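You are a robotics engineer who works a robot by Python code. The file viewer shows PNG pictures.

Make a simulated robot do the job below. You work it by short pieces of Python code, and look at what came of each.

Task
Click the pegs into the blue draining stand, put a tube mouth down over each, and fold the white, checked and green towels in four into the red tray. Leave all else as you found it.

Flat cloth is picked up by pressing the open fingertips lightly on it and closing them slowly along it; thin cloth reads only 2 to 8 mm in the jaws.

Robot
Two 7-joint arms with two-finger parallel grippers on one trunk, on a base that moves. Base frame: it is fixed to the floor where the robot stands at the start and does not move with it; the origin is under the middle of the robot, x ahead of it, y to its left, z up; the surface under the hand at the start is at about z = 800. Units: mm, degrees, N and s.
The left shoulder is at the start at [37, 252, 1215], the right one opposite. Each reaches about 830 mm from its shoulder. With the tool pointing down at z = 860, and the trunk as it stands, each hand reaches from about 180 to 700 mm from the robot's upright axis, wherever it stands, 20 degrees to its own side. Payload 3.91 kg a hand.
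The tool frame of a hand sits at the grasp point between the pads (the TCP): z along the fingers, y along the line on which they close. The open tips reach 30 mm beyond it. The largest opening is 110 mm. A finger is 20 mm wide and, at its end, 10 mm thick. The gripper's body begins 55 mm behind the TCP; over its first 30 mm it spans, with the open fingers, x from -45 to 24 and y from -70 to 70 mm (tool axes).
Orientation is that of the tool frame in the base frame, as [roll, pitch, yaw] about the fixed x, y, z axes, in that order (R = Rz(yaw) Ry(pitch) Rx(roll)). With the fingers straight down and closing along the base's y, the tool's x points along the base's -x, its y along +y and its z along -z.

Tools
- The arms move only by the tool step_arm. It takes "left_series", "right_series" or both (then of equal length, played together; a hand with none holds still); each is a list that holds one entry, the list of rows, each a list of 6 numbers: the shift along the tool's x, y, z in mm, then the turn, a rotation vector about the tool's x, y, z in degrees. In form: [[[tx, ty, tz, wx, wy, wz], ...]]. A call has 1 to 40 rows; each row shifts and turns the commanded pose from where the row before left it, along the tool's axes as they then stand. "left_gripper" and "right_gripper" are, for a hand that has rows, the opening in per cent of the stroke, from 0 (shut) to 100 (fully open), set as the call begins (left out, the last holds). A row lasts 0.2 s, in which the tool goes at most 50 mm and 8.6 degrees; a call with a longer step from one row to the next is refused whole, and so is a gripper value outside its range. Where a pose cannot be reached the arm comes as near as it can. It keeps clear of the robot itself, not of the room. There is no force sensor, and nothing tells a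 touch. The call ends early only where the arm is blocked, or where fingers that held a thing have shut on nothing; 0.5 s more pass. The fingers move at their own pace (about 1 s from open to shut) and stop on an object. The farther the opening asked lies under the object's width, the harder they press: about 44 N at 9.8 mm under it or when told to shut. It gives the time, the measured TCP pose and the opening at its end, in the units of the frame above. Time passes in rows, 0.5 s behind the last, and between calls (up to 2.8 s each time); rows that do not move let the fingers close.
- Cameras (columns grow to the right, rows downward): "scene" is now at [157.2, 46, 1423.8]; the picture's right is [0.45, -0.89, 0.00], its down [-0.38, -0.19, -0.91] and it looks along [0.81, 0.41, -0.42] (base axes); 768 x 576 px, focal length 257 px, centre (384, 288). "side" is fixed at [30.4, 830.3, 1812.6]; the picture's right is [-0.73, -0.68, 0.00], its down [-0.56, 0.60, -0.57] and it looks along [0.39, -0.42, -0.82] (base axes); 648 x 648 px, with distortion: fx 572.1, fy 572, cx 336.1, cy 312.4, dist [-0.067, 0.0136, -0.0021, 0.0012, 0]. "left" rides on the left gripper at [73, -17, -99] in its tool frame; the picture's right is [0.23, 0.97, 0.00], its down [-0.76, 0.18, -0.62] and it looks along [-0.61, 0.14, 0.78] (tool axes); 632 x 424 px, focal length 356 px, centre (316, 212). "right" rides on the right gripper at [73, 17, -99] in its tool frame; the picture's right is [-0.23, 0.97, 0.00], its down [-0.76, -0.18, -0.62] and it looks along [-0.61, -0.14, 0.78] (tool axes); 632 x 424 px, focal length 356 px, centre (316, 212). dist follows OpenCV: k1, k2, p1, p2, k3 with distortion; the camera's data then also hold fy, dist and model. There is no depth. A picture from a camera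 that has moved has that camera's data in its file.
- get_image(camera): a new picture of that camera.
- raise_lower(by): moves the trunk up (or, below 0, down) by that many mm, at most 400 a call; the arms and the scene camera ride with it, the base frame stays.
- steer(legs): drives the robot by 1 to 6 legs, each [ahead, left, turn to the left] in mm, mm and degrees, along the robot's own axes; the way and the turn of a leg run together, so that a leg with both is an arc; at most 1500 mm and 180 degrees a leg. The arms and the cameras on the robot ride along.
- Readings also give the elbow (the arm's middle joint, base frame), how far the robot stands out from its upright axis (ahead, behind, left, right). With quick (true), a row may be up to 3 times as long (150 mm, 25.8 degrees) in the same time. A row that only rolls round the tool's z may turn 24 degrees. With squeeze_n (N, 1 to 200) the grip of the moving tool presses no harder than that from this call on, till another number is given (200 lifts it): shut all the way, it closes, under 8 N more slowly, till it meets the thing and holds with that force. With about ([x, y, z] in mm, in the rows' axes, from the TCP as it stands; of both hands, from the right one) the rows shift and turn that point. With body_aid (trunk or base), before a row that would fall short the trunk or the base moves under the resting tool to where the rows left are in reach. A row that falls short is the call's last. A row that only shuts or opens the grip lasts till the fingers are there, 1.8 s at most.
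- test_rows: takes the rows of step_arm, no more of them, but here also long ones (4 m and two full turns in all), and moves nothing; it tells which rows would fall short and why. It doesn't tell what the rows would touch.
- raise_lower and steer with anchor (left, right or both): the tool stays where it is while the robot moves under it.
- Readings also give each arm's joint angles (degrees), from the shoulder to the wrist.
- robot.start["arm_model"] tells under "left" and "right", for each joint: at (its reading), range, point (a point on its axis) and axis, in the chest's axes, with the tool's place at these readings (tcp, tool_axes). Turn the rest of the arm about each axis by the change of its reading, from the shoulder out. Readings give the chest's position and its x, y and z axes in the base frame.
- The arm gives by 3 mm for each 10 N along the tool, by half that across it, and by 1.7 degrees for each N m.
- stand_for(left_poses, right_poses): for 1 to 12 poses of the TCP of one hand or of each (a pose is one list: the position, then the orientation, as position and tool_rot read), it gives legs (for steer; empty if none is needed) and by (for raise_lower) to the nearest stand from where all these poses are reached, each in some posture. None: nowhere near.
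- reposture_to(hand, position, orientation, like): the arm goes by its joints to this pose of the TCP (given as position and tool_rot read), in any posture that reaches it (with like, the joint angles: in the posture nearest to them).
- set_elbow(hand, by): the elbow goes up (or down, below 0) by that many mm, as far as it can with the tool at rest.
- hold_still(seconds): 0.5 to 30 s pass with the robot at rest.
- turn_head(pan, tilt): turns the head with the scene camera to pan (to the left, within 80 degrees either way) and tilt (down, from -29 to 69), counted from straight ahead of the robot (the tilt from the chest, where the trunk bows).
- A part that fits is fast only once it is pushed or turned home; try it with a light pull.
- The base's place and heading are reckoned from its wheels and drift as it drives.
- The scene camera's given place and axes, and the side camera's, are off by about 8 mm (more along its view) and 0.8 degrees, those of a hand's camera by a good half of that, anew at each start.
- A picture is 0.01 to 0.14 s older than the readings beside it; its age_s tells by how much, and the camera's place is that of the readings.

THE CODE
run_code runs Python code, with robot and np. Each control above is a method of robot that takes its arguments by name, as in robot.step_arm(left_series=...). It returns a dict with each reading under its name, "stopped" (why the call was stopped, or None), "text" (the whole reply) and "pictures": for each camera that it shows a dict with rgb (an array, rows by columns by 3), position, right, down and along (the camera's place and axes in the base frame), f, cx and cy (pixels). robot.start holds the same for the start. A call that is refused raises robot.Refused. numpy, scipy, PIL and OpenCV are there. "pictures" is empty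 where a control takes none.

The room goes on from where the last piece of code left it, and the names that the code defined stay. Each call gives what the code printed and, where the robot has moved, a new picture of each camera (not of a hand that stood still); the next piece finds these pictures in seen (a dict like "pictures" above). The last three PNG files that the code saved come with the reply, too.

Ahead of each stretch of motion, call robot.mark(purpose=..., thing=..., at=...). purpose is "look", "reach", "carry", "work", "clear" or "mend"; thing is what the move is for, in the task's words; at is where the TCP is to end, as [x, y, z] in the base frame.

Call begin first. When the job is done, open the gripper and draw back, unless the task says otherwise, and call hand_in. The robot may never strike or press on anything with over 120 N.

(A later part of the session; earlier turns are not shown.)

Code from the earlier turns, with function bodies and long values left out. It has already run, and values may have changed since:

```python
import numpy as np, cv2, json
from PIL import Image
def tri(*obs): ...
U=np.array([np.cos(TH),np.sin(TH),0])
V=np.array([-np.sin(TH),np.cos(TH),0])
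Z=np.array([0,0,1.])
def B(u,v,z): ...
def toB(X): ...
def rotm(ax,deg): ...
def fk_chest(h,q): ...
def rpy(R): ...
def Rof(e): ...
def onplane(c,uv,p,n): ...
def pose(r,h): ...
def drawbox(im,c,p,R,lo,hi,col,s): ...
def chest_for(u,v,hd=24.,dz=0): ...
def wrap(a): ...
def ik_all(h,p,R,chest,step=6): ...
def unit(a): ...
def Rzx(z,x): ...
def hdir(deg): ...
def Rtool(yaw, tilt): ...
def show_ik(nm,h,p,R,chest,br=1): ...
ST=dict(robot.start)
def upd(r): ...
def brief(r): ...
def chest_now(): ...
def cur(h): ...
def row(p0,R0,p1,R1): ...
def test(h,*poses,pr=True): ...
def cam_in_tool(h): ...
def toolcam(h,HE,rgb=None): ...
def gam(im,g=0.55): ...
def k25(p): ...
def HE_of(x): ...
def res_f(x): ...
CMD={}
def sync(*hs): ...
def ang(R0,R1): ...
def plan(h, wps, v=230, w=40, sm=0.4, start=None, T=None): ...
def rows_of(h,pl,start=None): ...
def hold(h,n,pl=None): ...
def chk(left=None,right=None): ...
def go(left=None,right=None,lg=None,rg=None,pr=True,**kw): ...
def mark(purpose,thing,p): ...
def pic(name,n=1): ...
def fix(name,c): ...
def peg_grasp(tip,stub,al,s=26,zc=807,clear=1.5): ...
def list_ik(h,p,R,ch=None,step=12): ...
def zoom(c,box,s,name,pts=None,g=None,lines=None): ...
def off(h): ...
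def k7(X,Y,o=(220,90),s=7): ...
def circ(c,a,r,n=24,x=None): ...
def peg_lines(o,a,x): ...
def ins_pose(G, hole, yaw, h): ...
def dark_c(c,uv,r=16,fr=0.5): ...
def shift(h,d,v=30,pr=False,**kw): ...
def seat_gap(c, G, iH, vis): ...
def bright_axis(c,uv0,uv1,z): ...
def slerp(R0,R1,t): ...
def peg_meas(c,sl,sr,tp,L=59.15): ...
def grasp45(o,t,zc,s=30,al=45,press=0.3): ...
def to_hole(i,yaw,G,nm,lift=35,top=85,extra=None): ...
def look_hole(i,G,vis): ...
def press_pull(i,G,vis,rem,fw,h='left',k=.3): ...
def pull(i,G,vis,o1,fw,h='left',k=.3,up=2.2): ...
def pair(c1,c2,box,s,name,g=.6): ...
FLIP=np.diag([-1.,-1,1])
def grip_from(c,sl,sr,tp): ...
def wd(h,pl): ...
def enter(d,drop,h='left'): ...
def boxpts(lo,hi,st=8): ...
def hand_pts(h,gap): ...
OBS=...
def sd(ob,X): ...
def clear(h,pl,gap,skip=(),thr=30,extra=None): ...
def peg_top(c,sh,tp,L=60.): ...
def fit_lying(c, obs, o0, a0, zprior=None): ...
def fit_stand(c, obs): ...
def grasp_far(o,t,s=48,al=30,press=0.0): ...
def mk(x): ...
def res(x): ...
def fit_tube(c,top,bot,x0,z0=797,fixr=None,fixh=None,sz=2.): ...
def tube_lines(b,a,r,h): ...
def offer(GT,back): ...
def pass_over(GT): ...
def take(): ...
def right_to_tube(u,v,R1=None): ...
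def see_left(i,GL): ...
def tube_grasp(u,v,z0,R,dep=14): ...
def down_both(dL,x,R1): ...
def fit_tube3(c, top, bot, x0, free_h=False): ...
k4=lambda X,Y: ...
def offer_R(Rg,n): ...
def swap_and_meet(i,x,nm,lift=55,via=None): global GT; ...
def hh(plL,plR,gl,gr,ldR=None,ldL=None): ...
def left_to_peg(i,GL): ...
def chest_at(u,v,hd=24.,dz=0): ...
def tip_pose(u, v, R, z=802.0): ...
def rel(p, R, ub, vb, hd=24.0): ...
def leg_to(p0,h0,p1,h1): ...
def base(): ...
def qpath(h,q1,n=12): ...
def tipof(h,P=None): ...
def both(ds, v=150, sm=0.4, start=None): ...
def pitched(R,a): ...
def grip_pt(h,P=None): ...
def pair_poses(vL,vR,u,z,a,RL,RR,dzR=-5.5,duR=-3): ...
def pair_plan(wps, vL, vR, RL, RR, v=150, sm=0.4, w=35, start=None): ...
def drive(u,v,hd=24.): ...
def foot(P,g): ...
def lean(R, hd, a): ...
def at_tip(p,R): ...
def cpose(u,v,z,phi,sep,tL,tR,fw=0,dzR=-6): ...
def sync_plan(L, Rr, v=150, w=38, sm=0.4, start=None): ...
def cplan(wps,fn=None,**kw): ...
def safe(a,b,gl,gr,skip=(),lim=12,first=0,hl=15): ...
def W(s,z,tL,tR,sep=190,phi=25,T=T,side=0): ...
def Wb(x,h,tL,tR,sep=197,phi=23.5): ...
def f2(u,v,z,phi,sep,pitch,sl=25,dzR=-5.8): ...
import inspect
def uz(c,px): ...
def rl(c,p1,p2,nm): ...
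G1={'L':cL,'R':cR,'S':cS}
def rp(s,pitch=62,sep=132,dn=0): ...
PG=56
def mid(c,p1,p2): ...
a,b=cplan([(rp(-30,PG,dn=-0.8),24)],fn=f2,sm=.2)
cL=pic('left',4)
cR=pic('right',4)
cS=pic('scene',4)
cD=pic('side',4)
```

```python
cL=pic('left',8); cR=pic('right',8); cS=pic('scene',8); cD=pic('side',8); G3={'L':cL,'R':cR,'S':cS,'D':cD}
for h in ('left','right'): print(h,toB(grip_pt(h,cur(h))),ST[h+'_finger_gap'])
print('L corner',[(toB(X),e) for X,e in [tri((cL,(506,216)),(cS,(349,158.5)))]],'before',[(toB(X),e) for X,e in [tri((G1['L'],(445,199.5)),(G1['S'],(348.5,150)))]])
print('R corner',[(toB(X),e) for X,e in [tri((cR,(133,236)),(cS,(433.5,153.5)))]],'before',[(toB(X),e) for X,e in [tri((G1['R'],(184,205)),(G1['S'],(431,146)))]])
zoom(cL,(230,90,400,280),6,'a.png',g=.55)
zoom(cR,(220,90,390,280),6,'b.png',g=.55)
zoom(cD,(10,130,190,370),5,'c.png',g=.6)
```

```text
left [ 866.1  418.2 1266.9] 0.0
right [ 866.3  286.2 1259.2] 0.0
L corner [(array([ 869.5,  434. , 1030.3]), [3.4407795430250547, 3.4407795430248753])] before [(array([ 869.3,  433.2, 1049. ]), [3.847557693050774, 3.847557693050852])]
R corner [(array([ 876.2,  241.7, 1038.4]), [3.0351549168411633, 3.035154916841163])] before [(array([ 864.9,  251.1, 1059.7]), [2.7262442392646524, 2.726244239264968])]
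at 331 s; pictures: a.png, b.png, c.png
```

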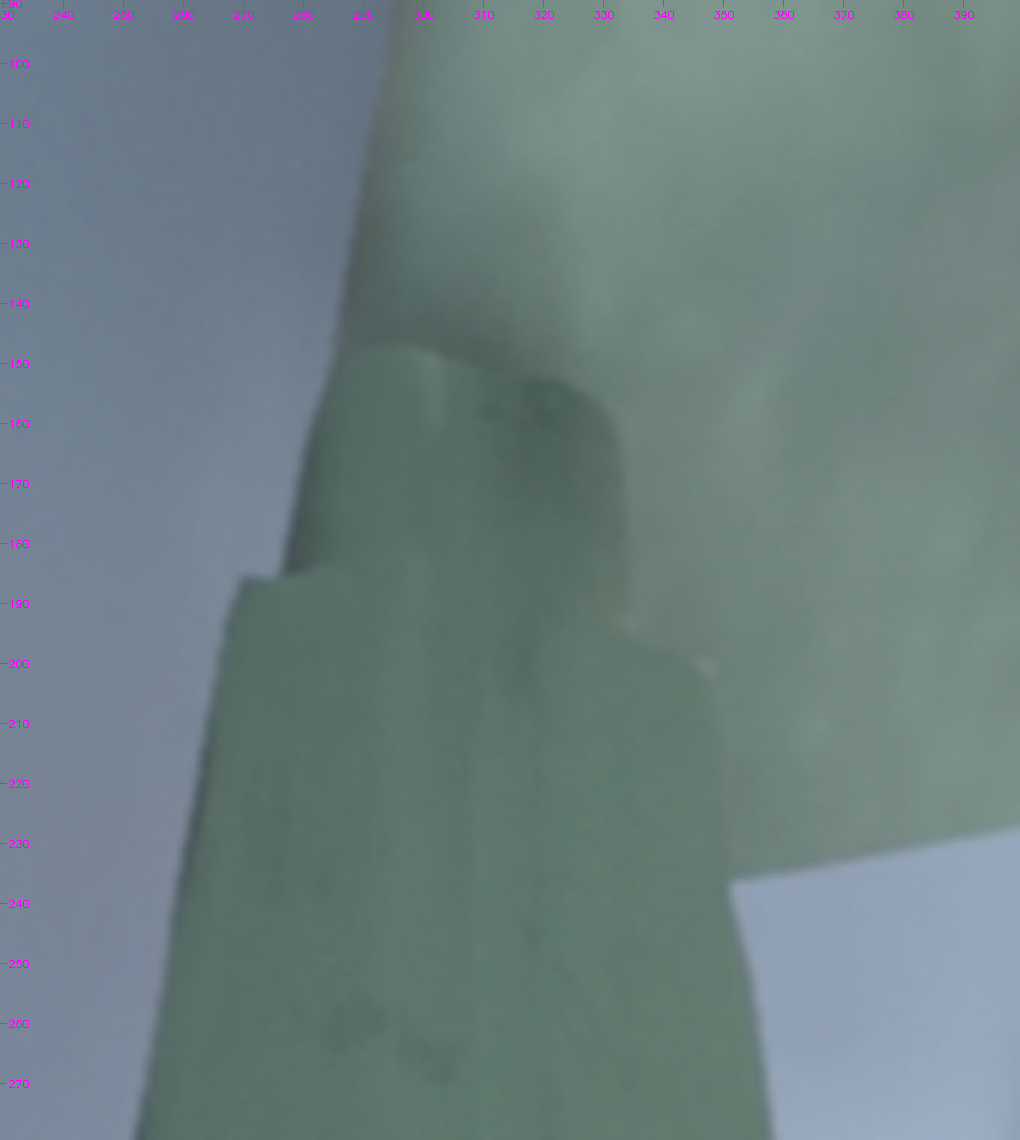

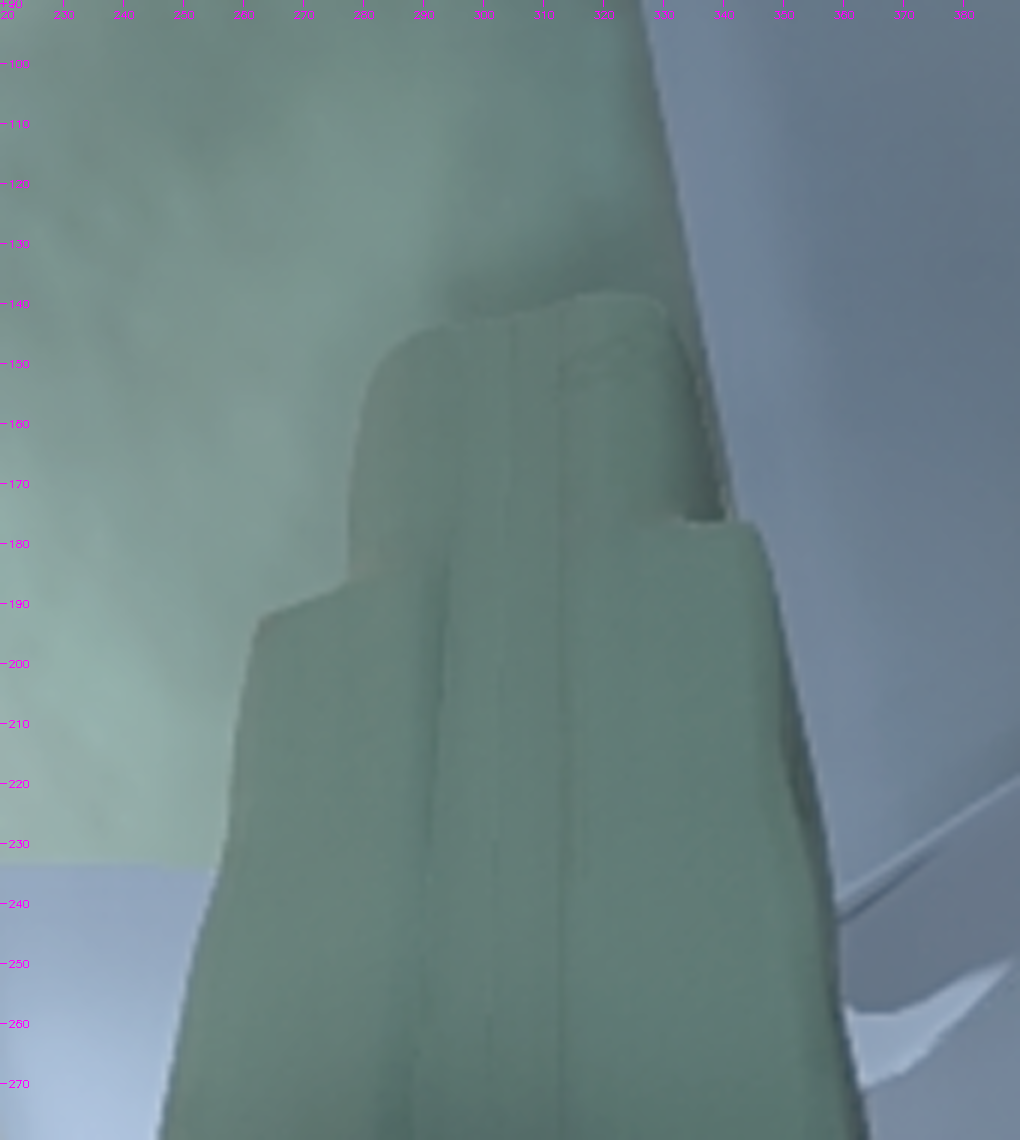

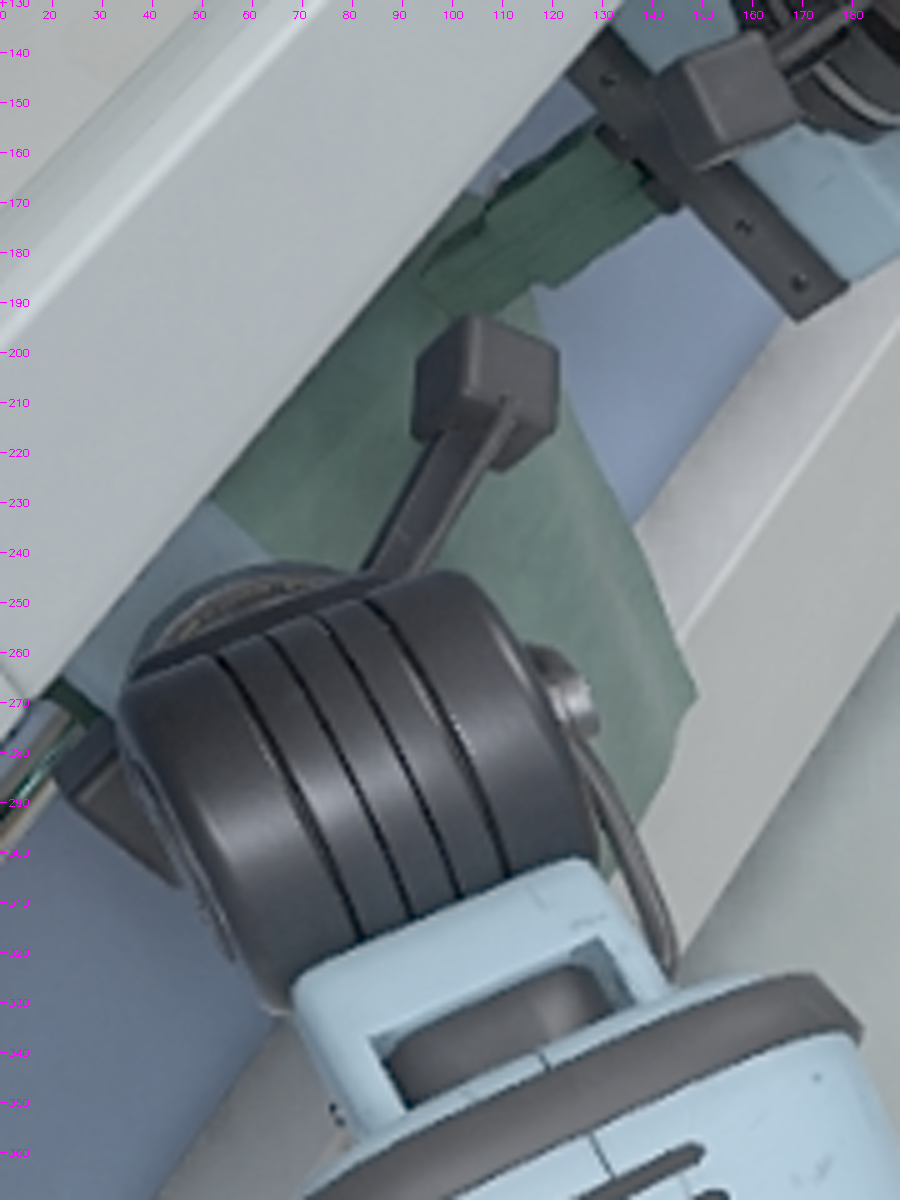

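```python
def g2(u,v,z,phi=90,sep=165,psi=45,dip=0,cam=1,dzR=-7.5):
    # side-edge pinch: fingers point inward and psi degrees ahead, then pitched down by dip about the crease
    out=[]; e=hdir(phi); f=hdir(phi-90); P=rotm(np.cross(f,-Z),dip); c=B(u,v,z)
    for sg in (1,-1):
        d=f*np.sin(np.radians(psi))-sg*e*np.cos(np.radians(psi)); R=P@Rzx(d,cam*Z)
        out.append((at_tip(c+sg*e*sep/2+(dzR*Z if sg<0 else 0),R),R))
    return tuple(out)
ch=chest_now()
for cam in (1,-1):
    print('--- cam',cam)
    for nm,w in (('grasp',(884,350,1228,90,165,45,0)),('back',(640,350,1240,90,165,45,30)),('hang',(460,350,1050,90,165,45,45)),('laid',(720,350,815,90,165,45,60)),('laid90',(700,350,815,90,165,45,90))):
        P=g2(*w,cam=cam)
        show_ik(nm,'left',*P[0],ch); show_ik(nm,'right',*P[1],ch)
    P=g2(884,350,1228,cam=cam); print('turn',ang(CMD['left'][1],P[0][1]),ang(CMD['right'][1],P[1][1]))
```

```text
--- cam 1
grasp left n 35 marg 50 [119.  27. -82.  59. -40.  16. -51.] elb [ 457.  724. 1175.] d 586 elb z 1061..1296
grasp right n 35 marg 50 [118.  27. -81.  60. -41.  15. -51.] elb [ 458.  -28. 1171.] d 585 elb z 1055..1293
back left n 32 marg 29 [  92.   26.  -23.  115. -115.   82.   36.] elb [ 437.  736. 1056.] d 395 elb z 1014..1395
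back right n 33 marg 28 [136.  52. -87. 116. -97.  37.  51.] elb [ 360. -149. 1235.] d 391 elb z 1007..1392
hang left none; d= 203
hang right none; d= 203
laid left n 30 marg 59 [ 88.  36. -82.  78. -78.  32.  10.] elb [ 405.  770. 1024.] d 535 elb z 880..1165
laid right n 30 marg 58 [ 92.  35. -89.  77. -72.  27.   8.] elb [ 413.  -72. 1036.] d 537 elb z 878..1159
laid90 left n 31 marg 51 [ 97.  28. -89.  61. -56.  56.  14.] elb [ 439.  730. 1054.] d 582 elb z 927..1160
laid90 right n 31 marg 50 [ 96.  27. -89.  60. -56.  55.  14.] elb [ 440.  -30. 1049.] d 583 elb z 925..1154
turn 76.62015653717572 76.71958406262807
--- cam -1
grasp left n 35 marg 48 [122.  27. -89.  59. -25.  15. 119.] elb [ 455.  725. 1189.] d 586 elb z 1061..1296
grasp right n 35 marg 49 [121.  27. -88.  60. -26.  14. 119.] elb [ 457.  -29. 1185.] d 585 elb z 1055..1293
back left n 32 marg 29 [  94.   31.  -28.  115. -112.   77. -142.] elb [ 431.  757. 1071.] d 395 elb z 1014..1395
back right n 33 marg 28 [ 136.   52.  -87.  116.  -97.   37. -129.] elb [ 360. -149. 1235.] d 391 elb z 1007..1392
hang left none; d= 203
hang right none; d= 203
laid left n 19 marg 22 [ 113.   31. -125.   78.   -9.   14.  146.] elb [ 445.  749. 1124.] d 535 elb z 881..1165
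laid right n 20 marg 23 [ 112.   30. -124.   77.   -9.   14.  145.] elb [ 447.  -50. 1118.] d 537 elb z 878..1159
laid90 left n 23 marg 13 [  79.   22.  -50.   61.  -89.   74. -159.] elb [414. 703. 978.] d 582 elb z 927..1160
laid90 right n 23 marg 12 [  78.   21.  -50.   60.  -90.   73. -160.] elb [414.  -3. 975.] d 583 elb z 925..1154
turn 113.6870451334155 113.60388540773617
at 331 s; pictures: none, as the robot has not moved
```

```python
def g2(u,v,z,phi=90,sep=160,psi=38,dip=0,up=10,dzR=-7.5):
    # side-edge pinch: fingers point inward and psi degrees ahead, then pitched down by dip about the crease
    out=[]; e=hdir(phi); f=hdir(phi-90); P=rotm(np.cross(f,-Z),dip); c=B(u,v,z); t=np.radians(up)
    for sg in (1,-1):
        d=f*np.sin(np.radians(psi))-sg*e*np.cos(np.radians(psi)); R=P@Rzx(d*np.cos(t)+Z*np.sin(t),Z*np.cos(t)-d*np.sin(t))
        out.append((at_tip(c+sg*e*sep/2+(dzR*Z if sg<0 else 0),R),R))
    return tuple(out)
OBS['rail']=('box',(877,225,1236),(895,900,1262)); OBS['green']=('box',(872,250,1015),(900,453,1263))
PRE=g2(883-45*.616,351.5,1217,sep=160+2*45*.788)
L=[];Rr=[]
for i,h in enumerate(('left','right')):
    sg=1-2*i; Rm=slerp(CMD[h][1],PRE[i][1],.45); Rn=slerp(CMD[h][1],PRE[i][1],.9)
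    (L,Rr)[i].extend([(at_tip(B(836,351.5+sg*92,1250-7.5*i),Rm),Rm),(at_tip(B(838,351.5+sg*122,1220-7.5*i),Rn),Rn),PRE[i]])
a,b=sync_plan(L,Rr,v=110,w=40)
print(safe(a,b,26,26,first=1,lim=3))
for h,pl in (('left',a),('right',b)): print(np.array([toB(grip_pt(h,P)) for P in pl]).round().tolist())
```

```text
clear left {('rail', 'fing'): (10, 0), ('green', 'fing'): (6, 1)}
clear right {('rail', 'fing'): (5, 0), ('green', 'fing'): (1, 0)}
hands 57 bad {('R', 'green', 'fing'): (1, 0)}
test(13 rows): every row is in reach
False
[[864.0, 419.0, 1266.0], [860.0, 423.0, 1263.0], [854.0, 428.0, 1259.0], [848.0, 433.0, 1256.0], [842.0, 438.0, 1253.0], [838.0, 444.0, 1249.0], [836.0, 449.0, 1243.0], [837.0, 455.0, 1237.0], [837.0, 461.0, 1231.0], [838.0, 467.0, 1225.0], [843.0, 470.0, 1220.0], [851.0, 469.0, 1218.0], [855.0, 467.0, 1217.0]]
[[865.0, 285.0, 1258.0], [860.0, 281.0, 1255.0], [854.0, 276.0, 1252.0], [848.0, 271.0, 1248.0], [842.0, 265.0, 1245.0], [838.0, 259.0, 1241.0], [836.0, 254.0, 1236.0], [837.0, 248.0, 1230.0], [837.0, 242.0, 1224.0], [838.0, 236.0, 1218.0], [843.0, 233.0, 1213.0], [851.0, 234.0, 1210.0], [855.0, 236.0, 1210.0]]
at 331 s; pictures: scene, side
```

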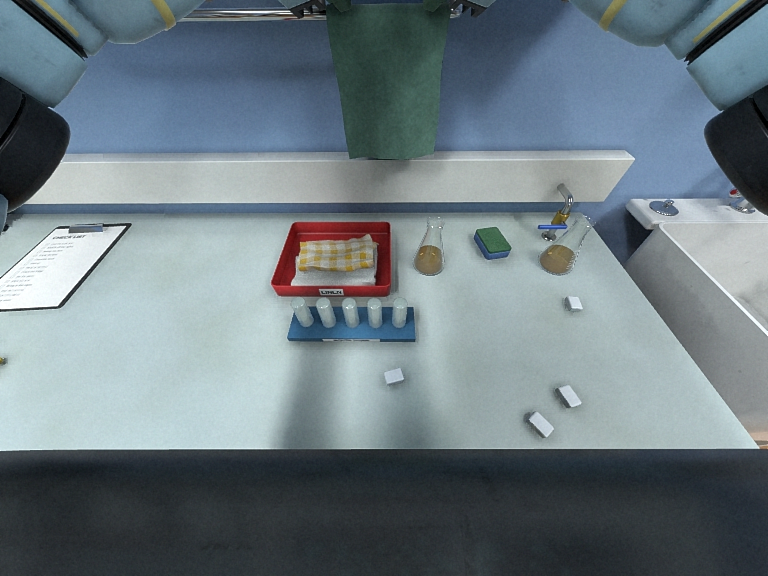

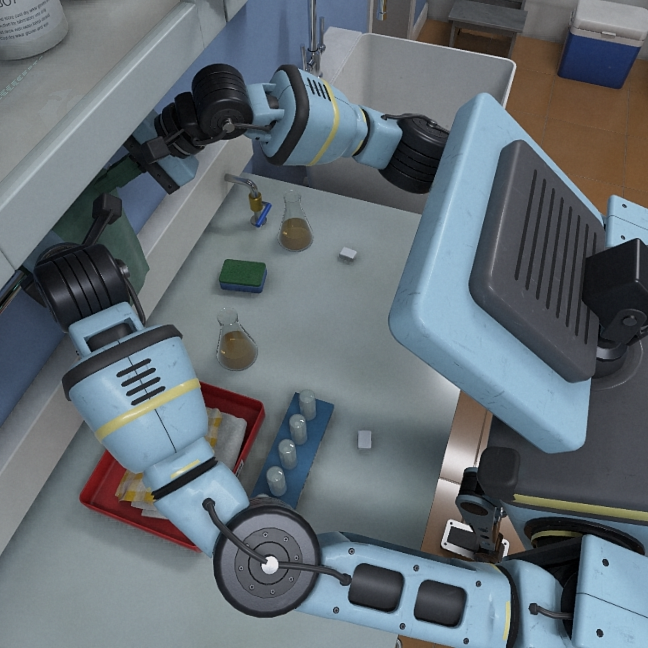

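```python
if safe(a,b,26,26,first=2,lim=5):
    mark('mend','green towel',a[-1][0]); r=go(left=a,right=b,lg=26,rg=26,squeeze_n=30)
    cL=pic('left',5); cR=pic('right',5); G4={'L':cL,'R':cR}
    Image.fromarray(np.vstack([gam(cL['rgb'],.75),gam(cR['rgb'],.75)])).resize((948,1272),Image.LANCZOS).save('a.png')
```

```text
clear left {('rail', 'fing'): (10, 10), ('green', 'fing'): (6, 0)}
clear right {('rail', 'fing'): (6, 0), ('green', 'fing'): (2, 0)}
hands 57 bad {('R', 'green', 'fing'): (2, 0)}
test(13 rows): every row is in reach
at 331 s; pictures: scene, side
```

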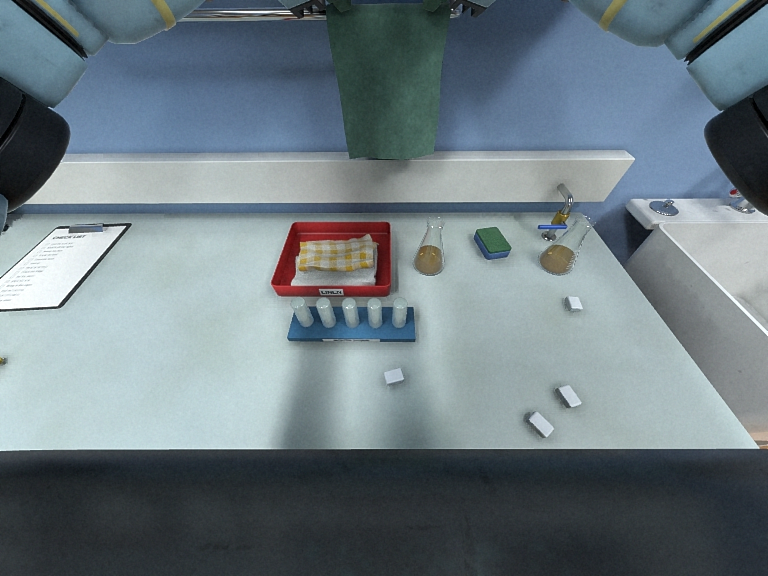

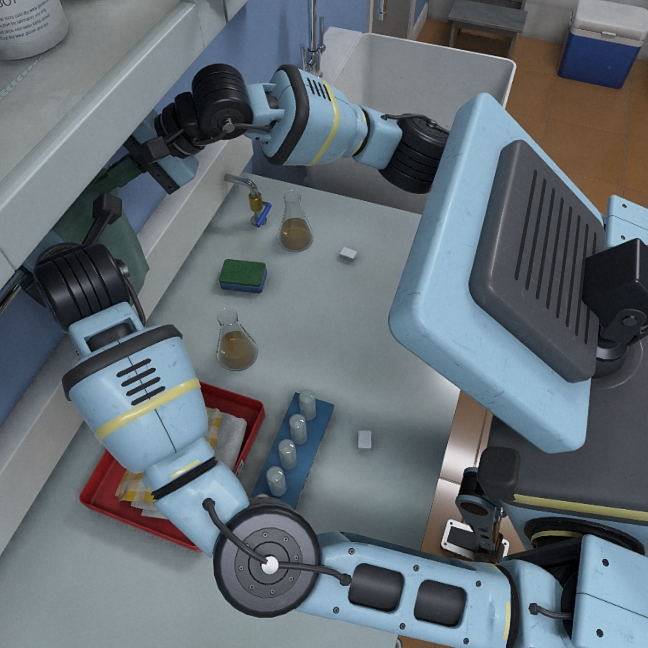

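```python
L=[];Rr=[]
for i,h in enumerate(('left','right')):
    sg=1-2*i; R0=slerp(CMD[h][1],PRE[i][1],.08); Rm=slerp(CMD[h][1],PRE[i][1],.5); Rn=slerp(CMD[h][1],PRE[i][1],.9)
    (L,Rr)[i].extend([(at_tip(B(846,351.5+sg*71,1269-7.5*i),R0),R0),(at_tip(B(832,351.5+sg*96,1248-7.5*i),Rm),Rm),(at_tip(B(838,351.5+sg*122,1220-7.5*i),Rn),Rn),PRE[i]])
a,b=sync_plan(L,Rr,v=110,w=40)
if safe(a,b,26,26,first=1,lim=5):
    mark('mend','green towel',a[-1][0]); r=go(left=a,right=b,lg=26,rg=26,squeeze_n=30)
    cL=pic('left',5); cR=pic('right',5); G4={'L':cL,'R':cR}
    Image.fromarray(np.vstack([gam(cL['rgb'],.75),gam(cR['rgb'],.75)])).resize((948,1272),Image.LANCZOS).save('a.png')
```

```text
clear left {('rail', 'fing'): (10, 11), ('green', 'fing'): (15, 0)}
clear right {('rail', 'fing'): (15, 0), ('green', 'fing'): (10, 0)}
hands 56 bad {}
test(13 rows): every row is in reach
t=333.8 stopped=None
 left: uvz=[ 837.   490.7 1211.8] gap=26.0 q=[95, 24, -38, 63, -63, 33, -58] elb=[ 447.  718. 1063.]
 right: uvz=[ 837.4  212.6 1204.6] gap=26.0 q=[92, 22, -33, 64, -68, 35, -56] elb=[ 449.  -10. 1050.]
   left meas-cmd [-0.1  0.4  0. ] ang 0.23
   right meas-cmd [ 0.3 -0.2  0.3] ang 0.31
at 334 s; pictures: scene, right, left, side, a.png
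```

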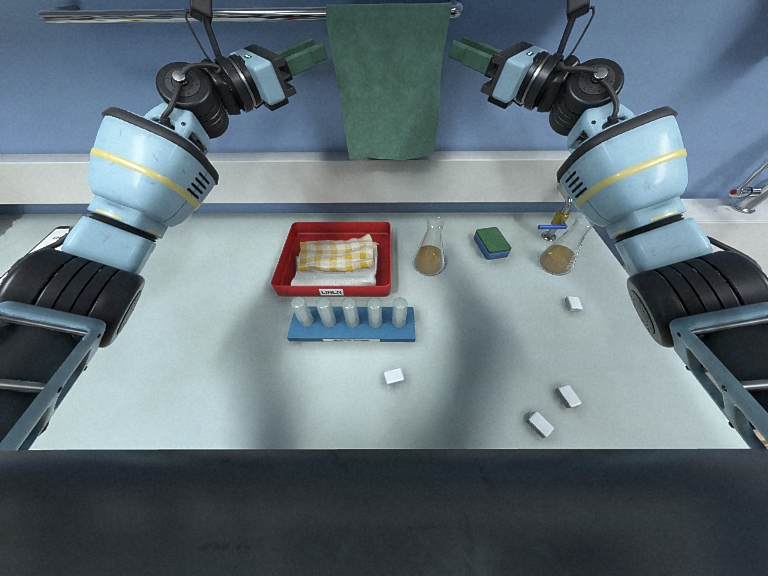

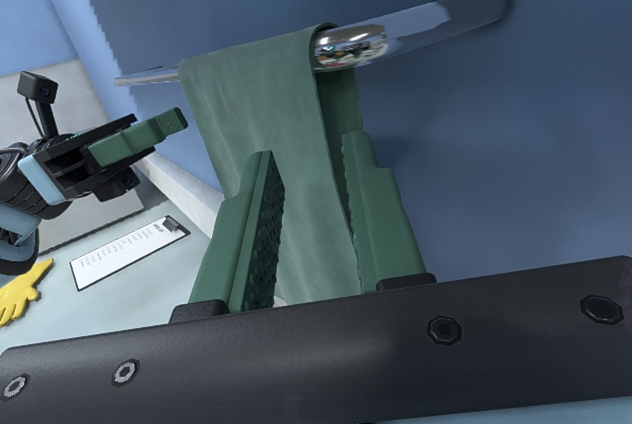

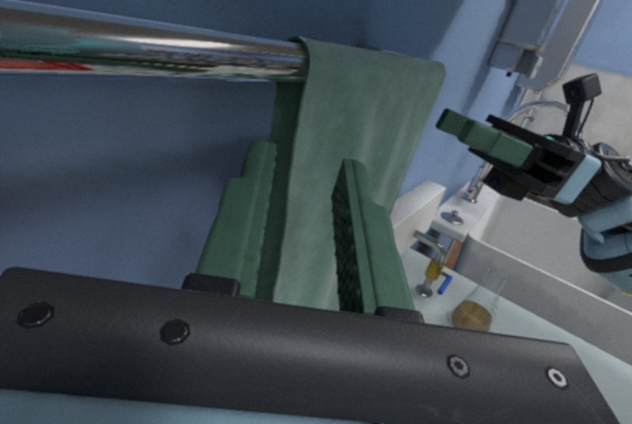

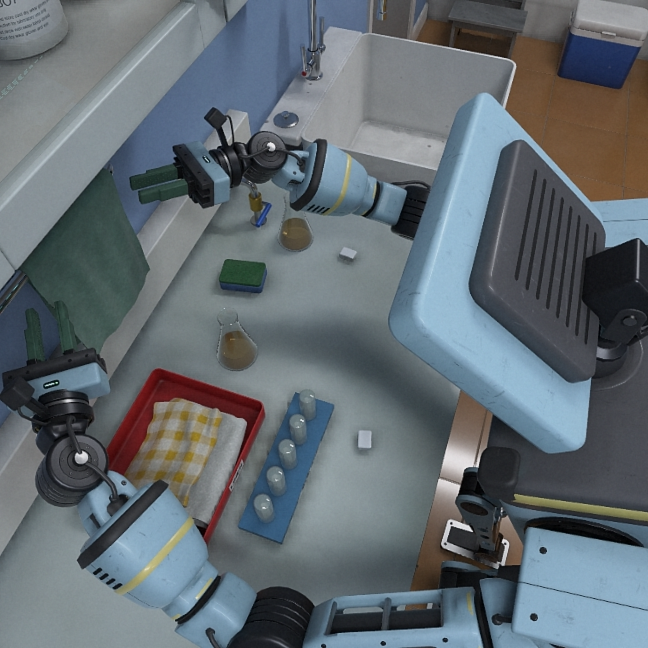

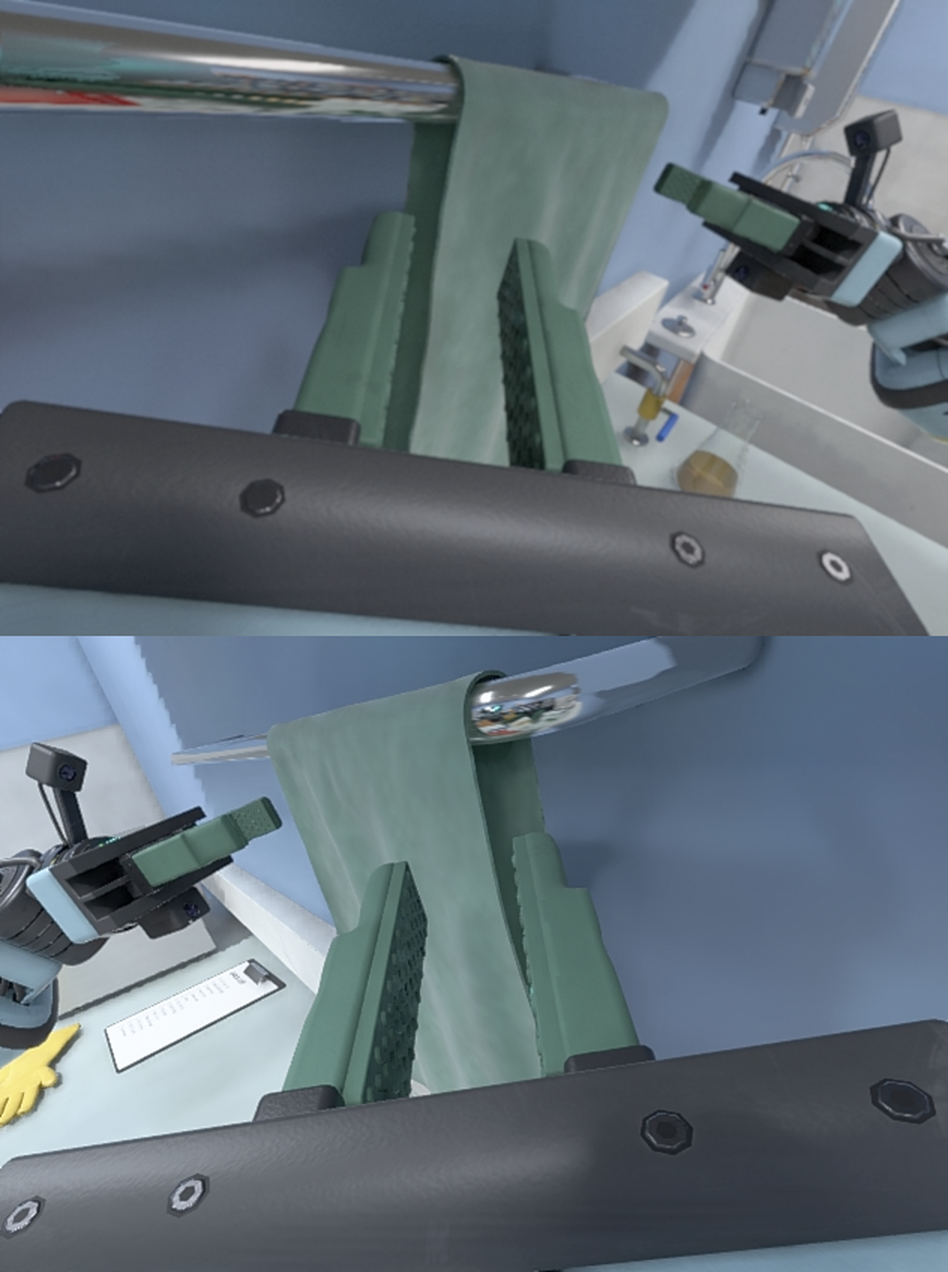

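```python
X,e=tri((cL,(299,38)),(cR,(187,58))); print('left edge top',toB(X),e)
X,e=tri((cR,(327,23)),(cL,(439,61))); print('right edge top',toB(X),e)
rl(cL,(100,14),(95,75),'L'); rl(cL,(280,39),(276,81),'L')
print('left edge, scene',toB(onplane(pic('scene'),(326.5,12),B(885,0,0),U)))
for nm,c,pf,pb,vs in (('L',cL,[(304,85),(298,115),(292,150)],[(276,88),(274,115),(272,135)],(449,453,457)),('R',cR,[(316,85),(321,115),(327,150)],[(356,80),(360,105),(362,125)],(246,250,254))):
    for v in vs: print(nm,v,'front',[toB(onplane(c,p,B(0,v,0),V))[[0,2]].tolist() for p in pf],'back',[toB(onplane(c,p,B(0,v,0),V))[[0,2]].tolist() for p in pb])
FIN=g2(883,351.5,1225)
for i,(h,c,nm,box) in enumerate((('left',cL,'a.png',(220,20,380,200)),('right',cR,'b.png',(250,10,410,190)))):
    p0,R=CMD[h]; p1=FIN[i][0]; s=np.sign(R[:,1]@U)
    lines=[[p0+R@np.array([x,s*13,30]),p1+R@np.array([x,s*13,30])] for x in (10,-10)]+[[p1+R@np.array(q) for q in ((10,s*13,30),(10,s*23,30),(-10,s*23,30),(-10,s*13,30),(10,s*13,30))]]
    zoom(c,box,6,nm,lines=lines,g=.7)
```

```text
left edge top [ 887.9  442.8 1258.8] [4.087555188209431, 4.087555188209743]
right edge top [ 884.2  245.8 1260.1] [5.016927122784786, 5.01692712278476]
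L: ang -9.99 width 8.03 | u880: z 1253.8 D 14.0 | u890: z 1252.0 D 15.4 | u900: z 1250.3 D 16.9
L: ang -9.79 width 8.90 | u880: z 1254.1 D 15.5 | u890: z 1252.4 D 17.1 | u900: z 1250.7 D 18.7
left edge, scene [ 885.   444.  1257.4]
L 449 front [[875.9939893984302, 1245.7082969239723], [875.9239133391928, 1232.335450169136], [875.2659532942527, 1215.5640641886487]] back [[891.1617062842677, 1240.131279617199], [889.6132110341833, 1227.8865730273722], [888.720728627388, 1218.2160554289721]]
L 453 front [[873.1760925555283, 1246.465831550253], [873.1081034817336, 1233.4912511478235], [872.4697386173806, 1217.2193458569536]] back [[887.89208877267, 1241.0549074008156], [886.3897103716213, 1229.1748692110104], [885.5238076242852, 1219.7923562417225]]
L 457 front [[870.3581957126262, 1247.2233661765338], [870.292293624274, 1234.647052126511], [869.6735239405084, 1218.8746275252586]] back [[884.6224712610723, 1241.978535184432], [883.1662097090591, 1230.4631653946485], [882.326886621182, 1221.3686570544726]]
R 246 front [[872.8170737991345, 1234.548302343208], [871.9948408593815, 1222.5193109705965], [871.042291257216, 1207.3075031086921]] back [[893.8065783632293, 1230.7932292002677], [893.653381828349, 1219.9615961872928], [892.824061827687, 1211.0279218356093]]
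R 250 front [[875.5404215005169, 1233.8373193710067], [874.6918133676777, 1221.422467794133], [873.7087083371578, 1205.722702870246]] back [[897.2032173047156, 1229.96179279643], [897.0451066050139, 1218.7827078652174], [896.1891840759321, 1209.5624634010967]]
R 254 front [[878.2637692018992, 1233.1263363988057], [877.3887858759738, 1220.3256246176693], [876.3751254170994, 1204.1379026317998]] back [[900.5998562462021, 1229.1303563925926], [900.4368313816788, 1217.6038195431418], [899.5543063241769, 1208.097004966584]]
at 334 s; pictures: a.png, b.png
```

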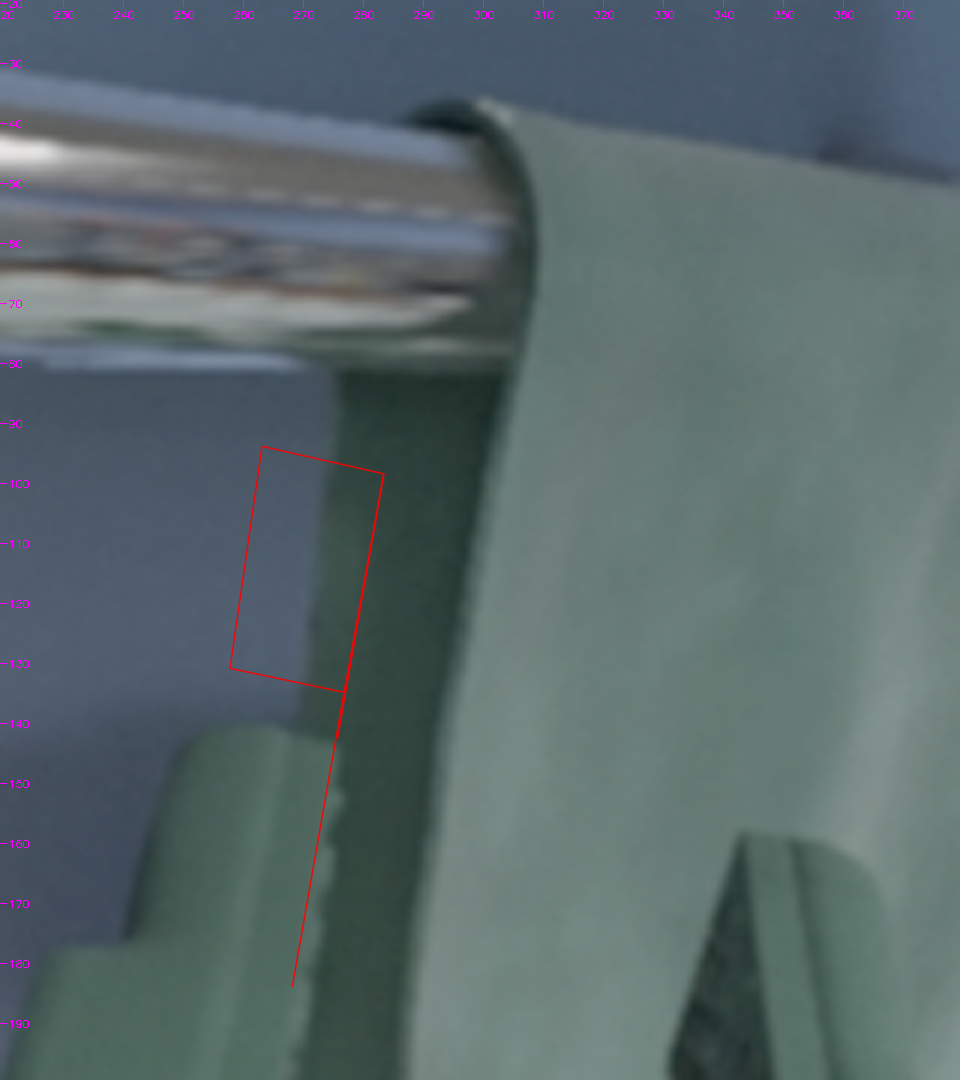

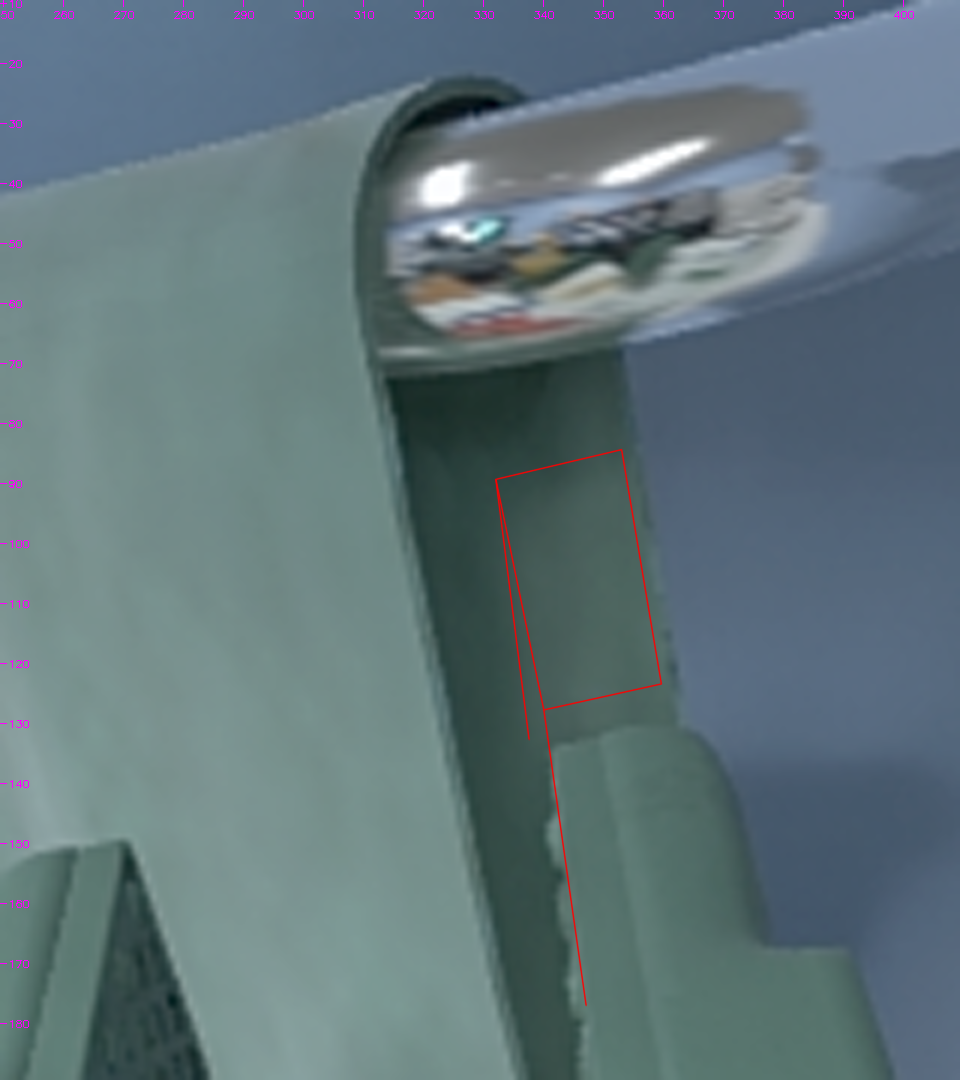

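```python
FIN=g2(883,351.5,1227); L=[];Rr=[]
for i,(h,dc,dd) in enumerate((('left',-2.5,3),('right',-1,.5))):
    p1,R=FIN[i]; c=np.sign(R[:,1]@U)*R[:,1]; d=R[:,2]; p=p1+dc*c+dd*d
    (L,Rr)[i].extend([(p-28*d,R),(p,R)])
a,b=sync_plan(L,Rr,v=55,w=40)
OBS['rail']=('box',(877,225,1244),(895,900,1262)); okL=clear('left',a,22,skip=('green',))
OBS['rail']=('box',(877,225,1236),(895,900,1254)); okR=clear('right',b,22,skip=('green',))
OBS['rail']=('box',(877,225,1236),(895,900,1262))
if chk(left=a,right=b) and min(v[0] for v in list(okL.values())+list(okR.values()))>=4:
    mark('reach','green towel',a[-1][0]); r=go(left=a,right=b,lg=22,rg=22)
    cL=pic('left',3); cR=pic('right',3); G5={'L':cL,'R':cR}
    zoom(cL,(200,20,420,260),4.5,'a.png',g=.7); zoom(cR,(210,10,430,250),4.5,'b.png',g=.7)
```

```text
clear left {('rail', 'fing'): (7, 6), ('rail', 'body'): (6, 6)}
clear right {('rail', 'fing'): (7, 6)}
test(7 rows): every row is in reach
t=335.4 stopped=None
 left: uvz=[ 864.6  450.3 1222.9] gap=22.0 q=[100, 15, -38, 51, -63, 34, -63] elb=[ 467.  671. 1087.]
 right: uvz=[ 863.6  249.4 1214.3] gap=22.0 q=[97, 14, -33, 52, -68, 36, -61] elb=[ 467.   33. 1075.]
   left meas-cmd [-0.1 -0.6  0.6] ang 0.10
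   right meas-cmd [-0.7  0.2 -0.1] ang 0.26
at 337 s; pictures: scene, right, left, side, a.png, b.png
```

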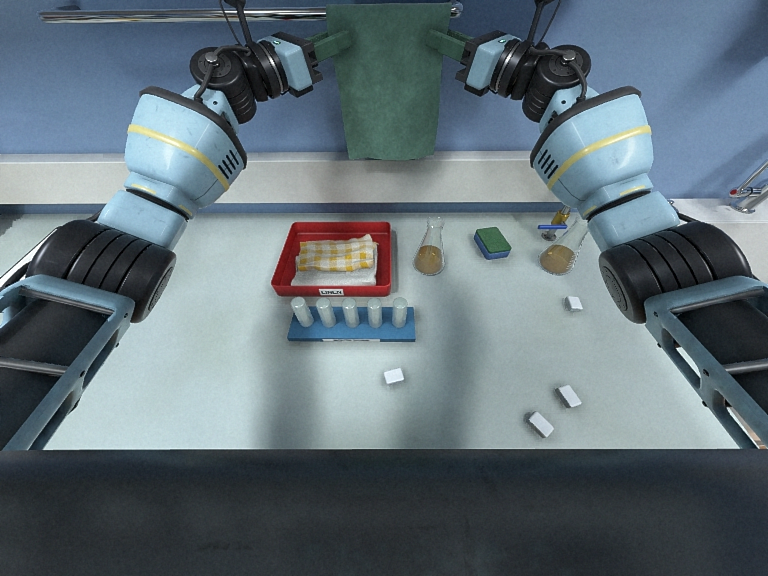

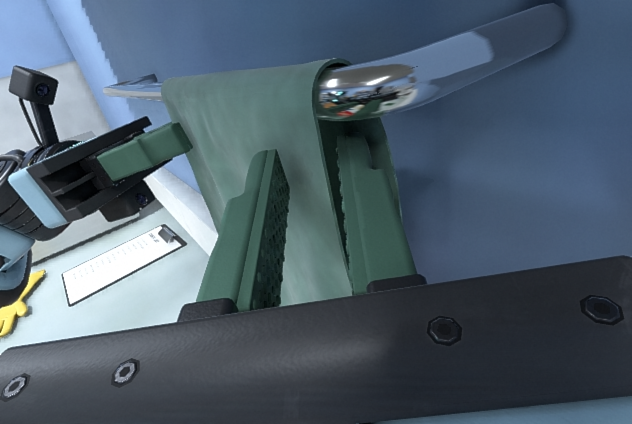

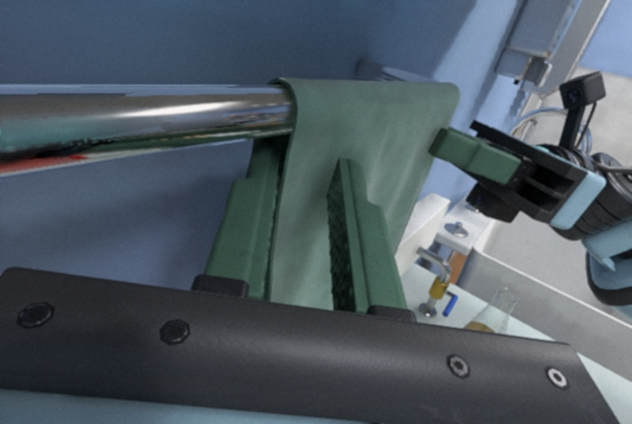

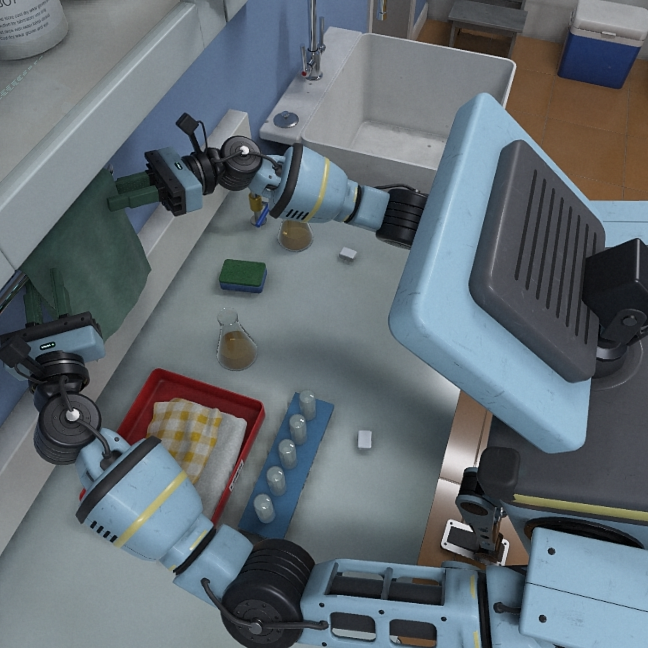

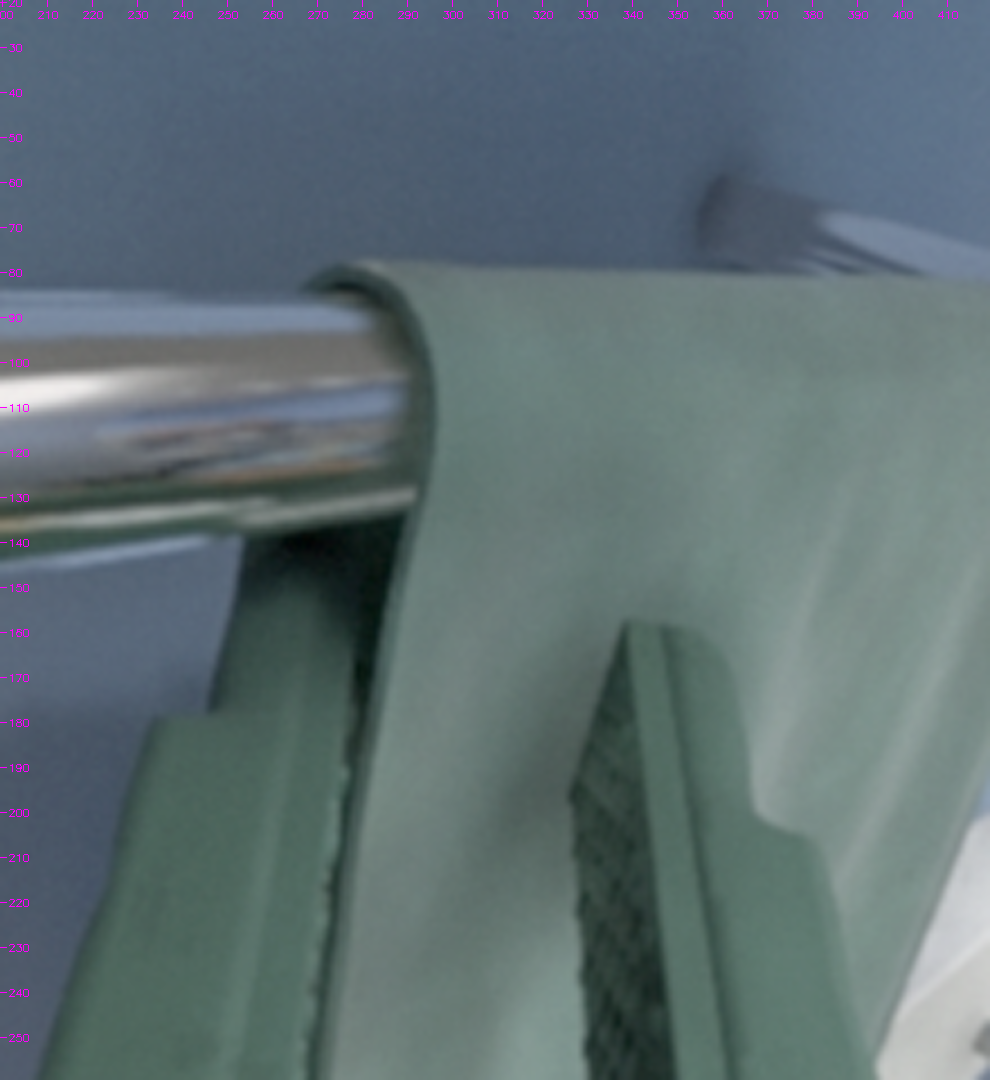

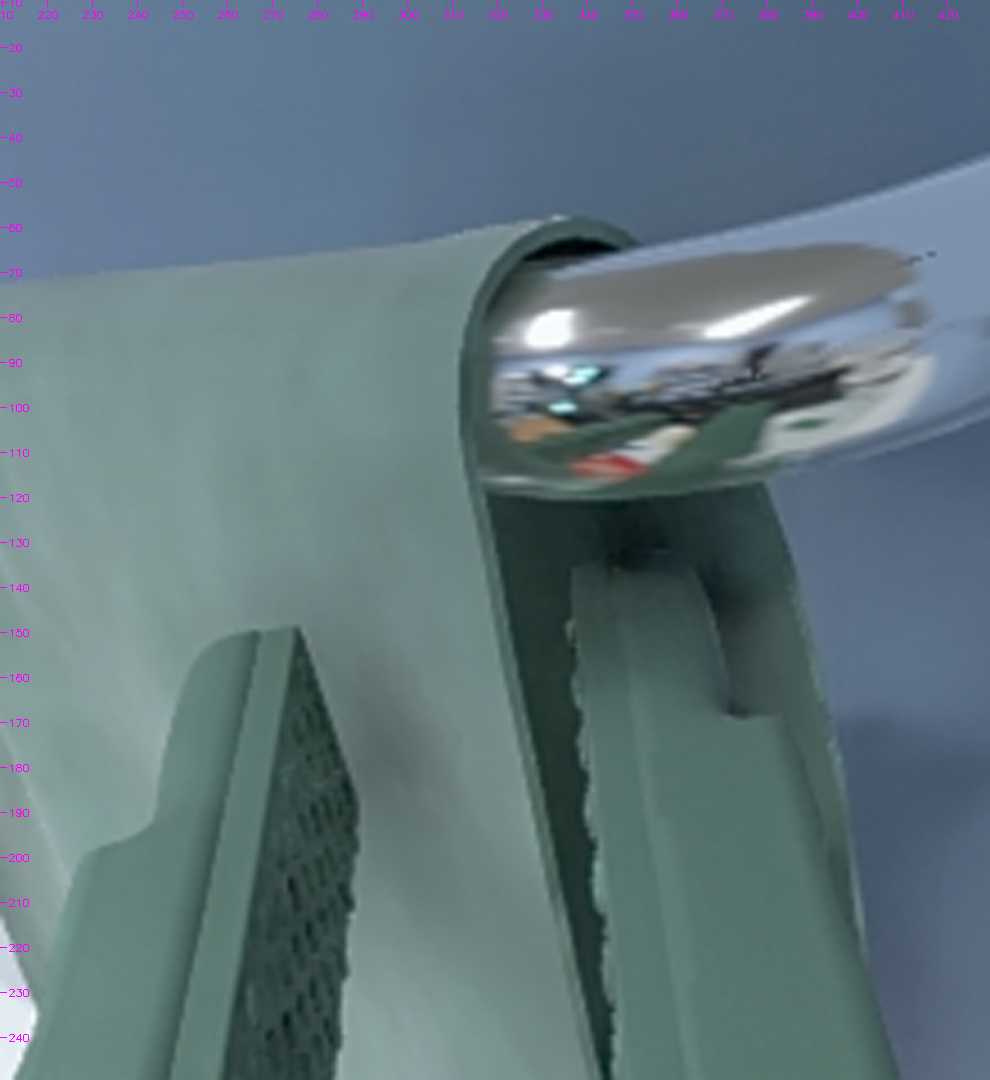

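```python
mark('reach','green towel',CMD['left'][0])
r=go(left=hold('left',1),right=hold('right',1),lg=0,rg=0,squeeze_n=30)
cL=pic('left',3); cR=pic('right',3)
zoom(cL,(200,20,420,260),4.5,'a.png',g=.7); zoom(cR,(210,10,430,250),4.5,'b.png',g=.7)
```

```text
t=338.1 stopped=None
 left: uvz=[ 864.4  450.4 1222.6] gap=1.9 q=[100, 15, -38, 51, -63, 34, -62] elb=[ 467.  671. 1087.]
 right: uvz=[ 864.8  249.5 1214.2] gap=1.9 q=[98, 14, -33, 52, -68, 36, -62] elb=[ 467.   34. 1076.]
   left meas-cmd [-0.2 -0.5  0.3] ang 0.14
   right meas-cmd [ 0.4  0.3 -0.2] ang 0.23
at 338 s; pictures: scene, right, left, side, a.png, b.png
```

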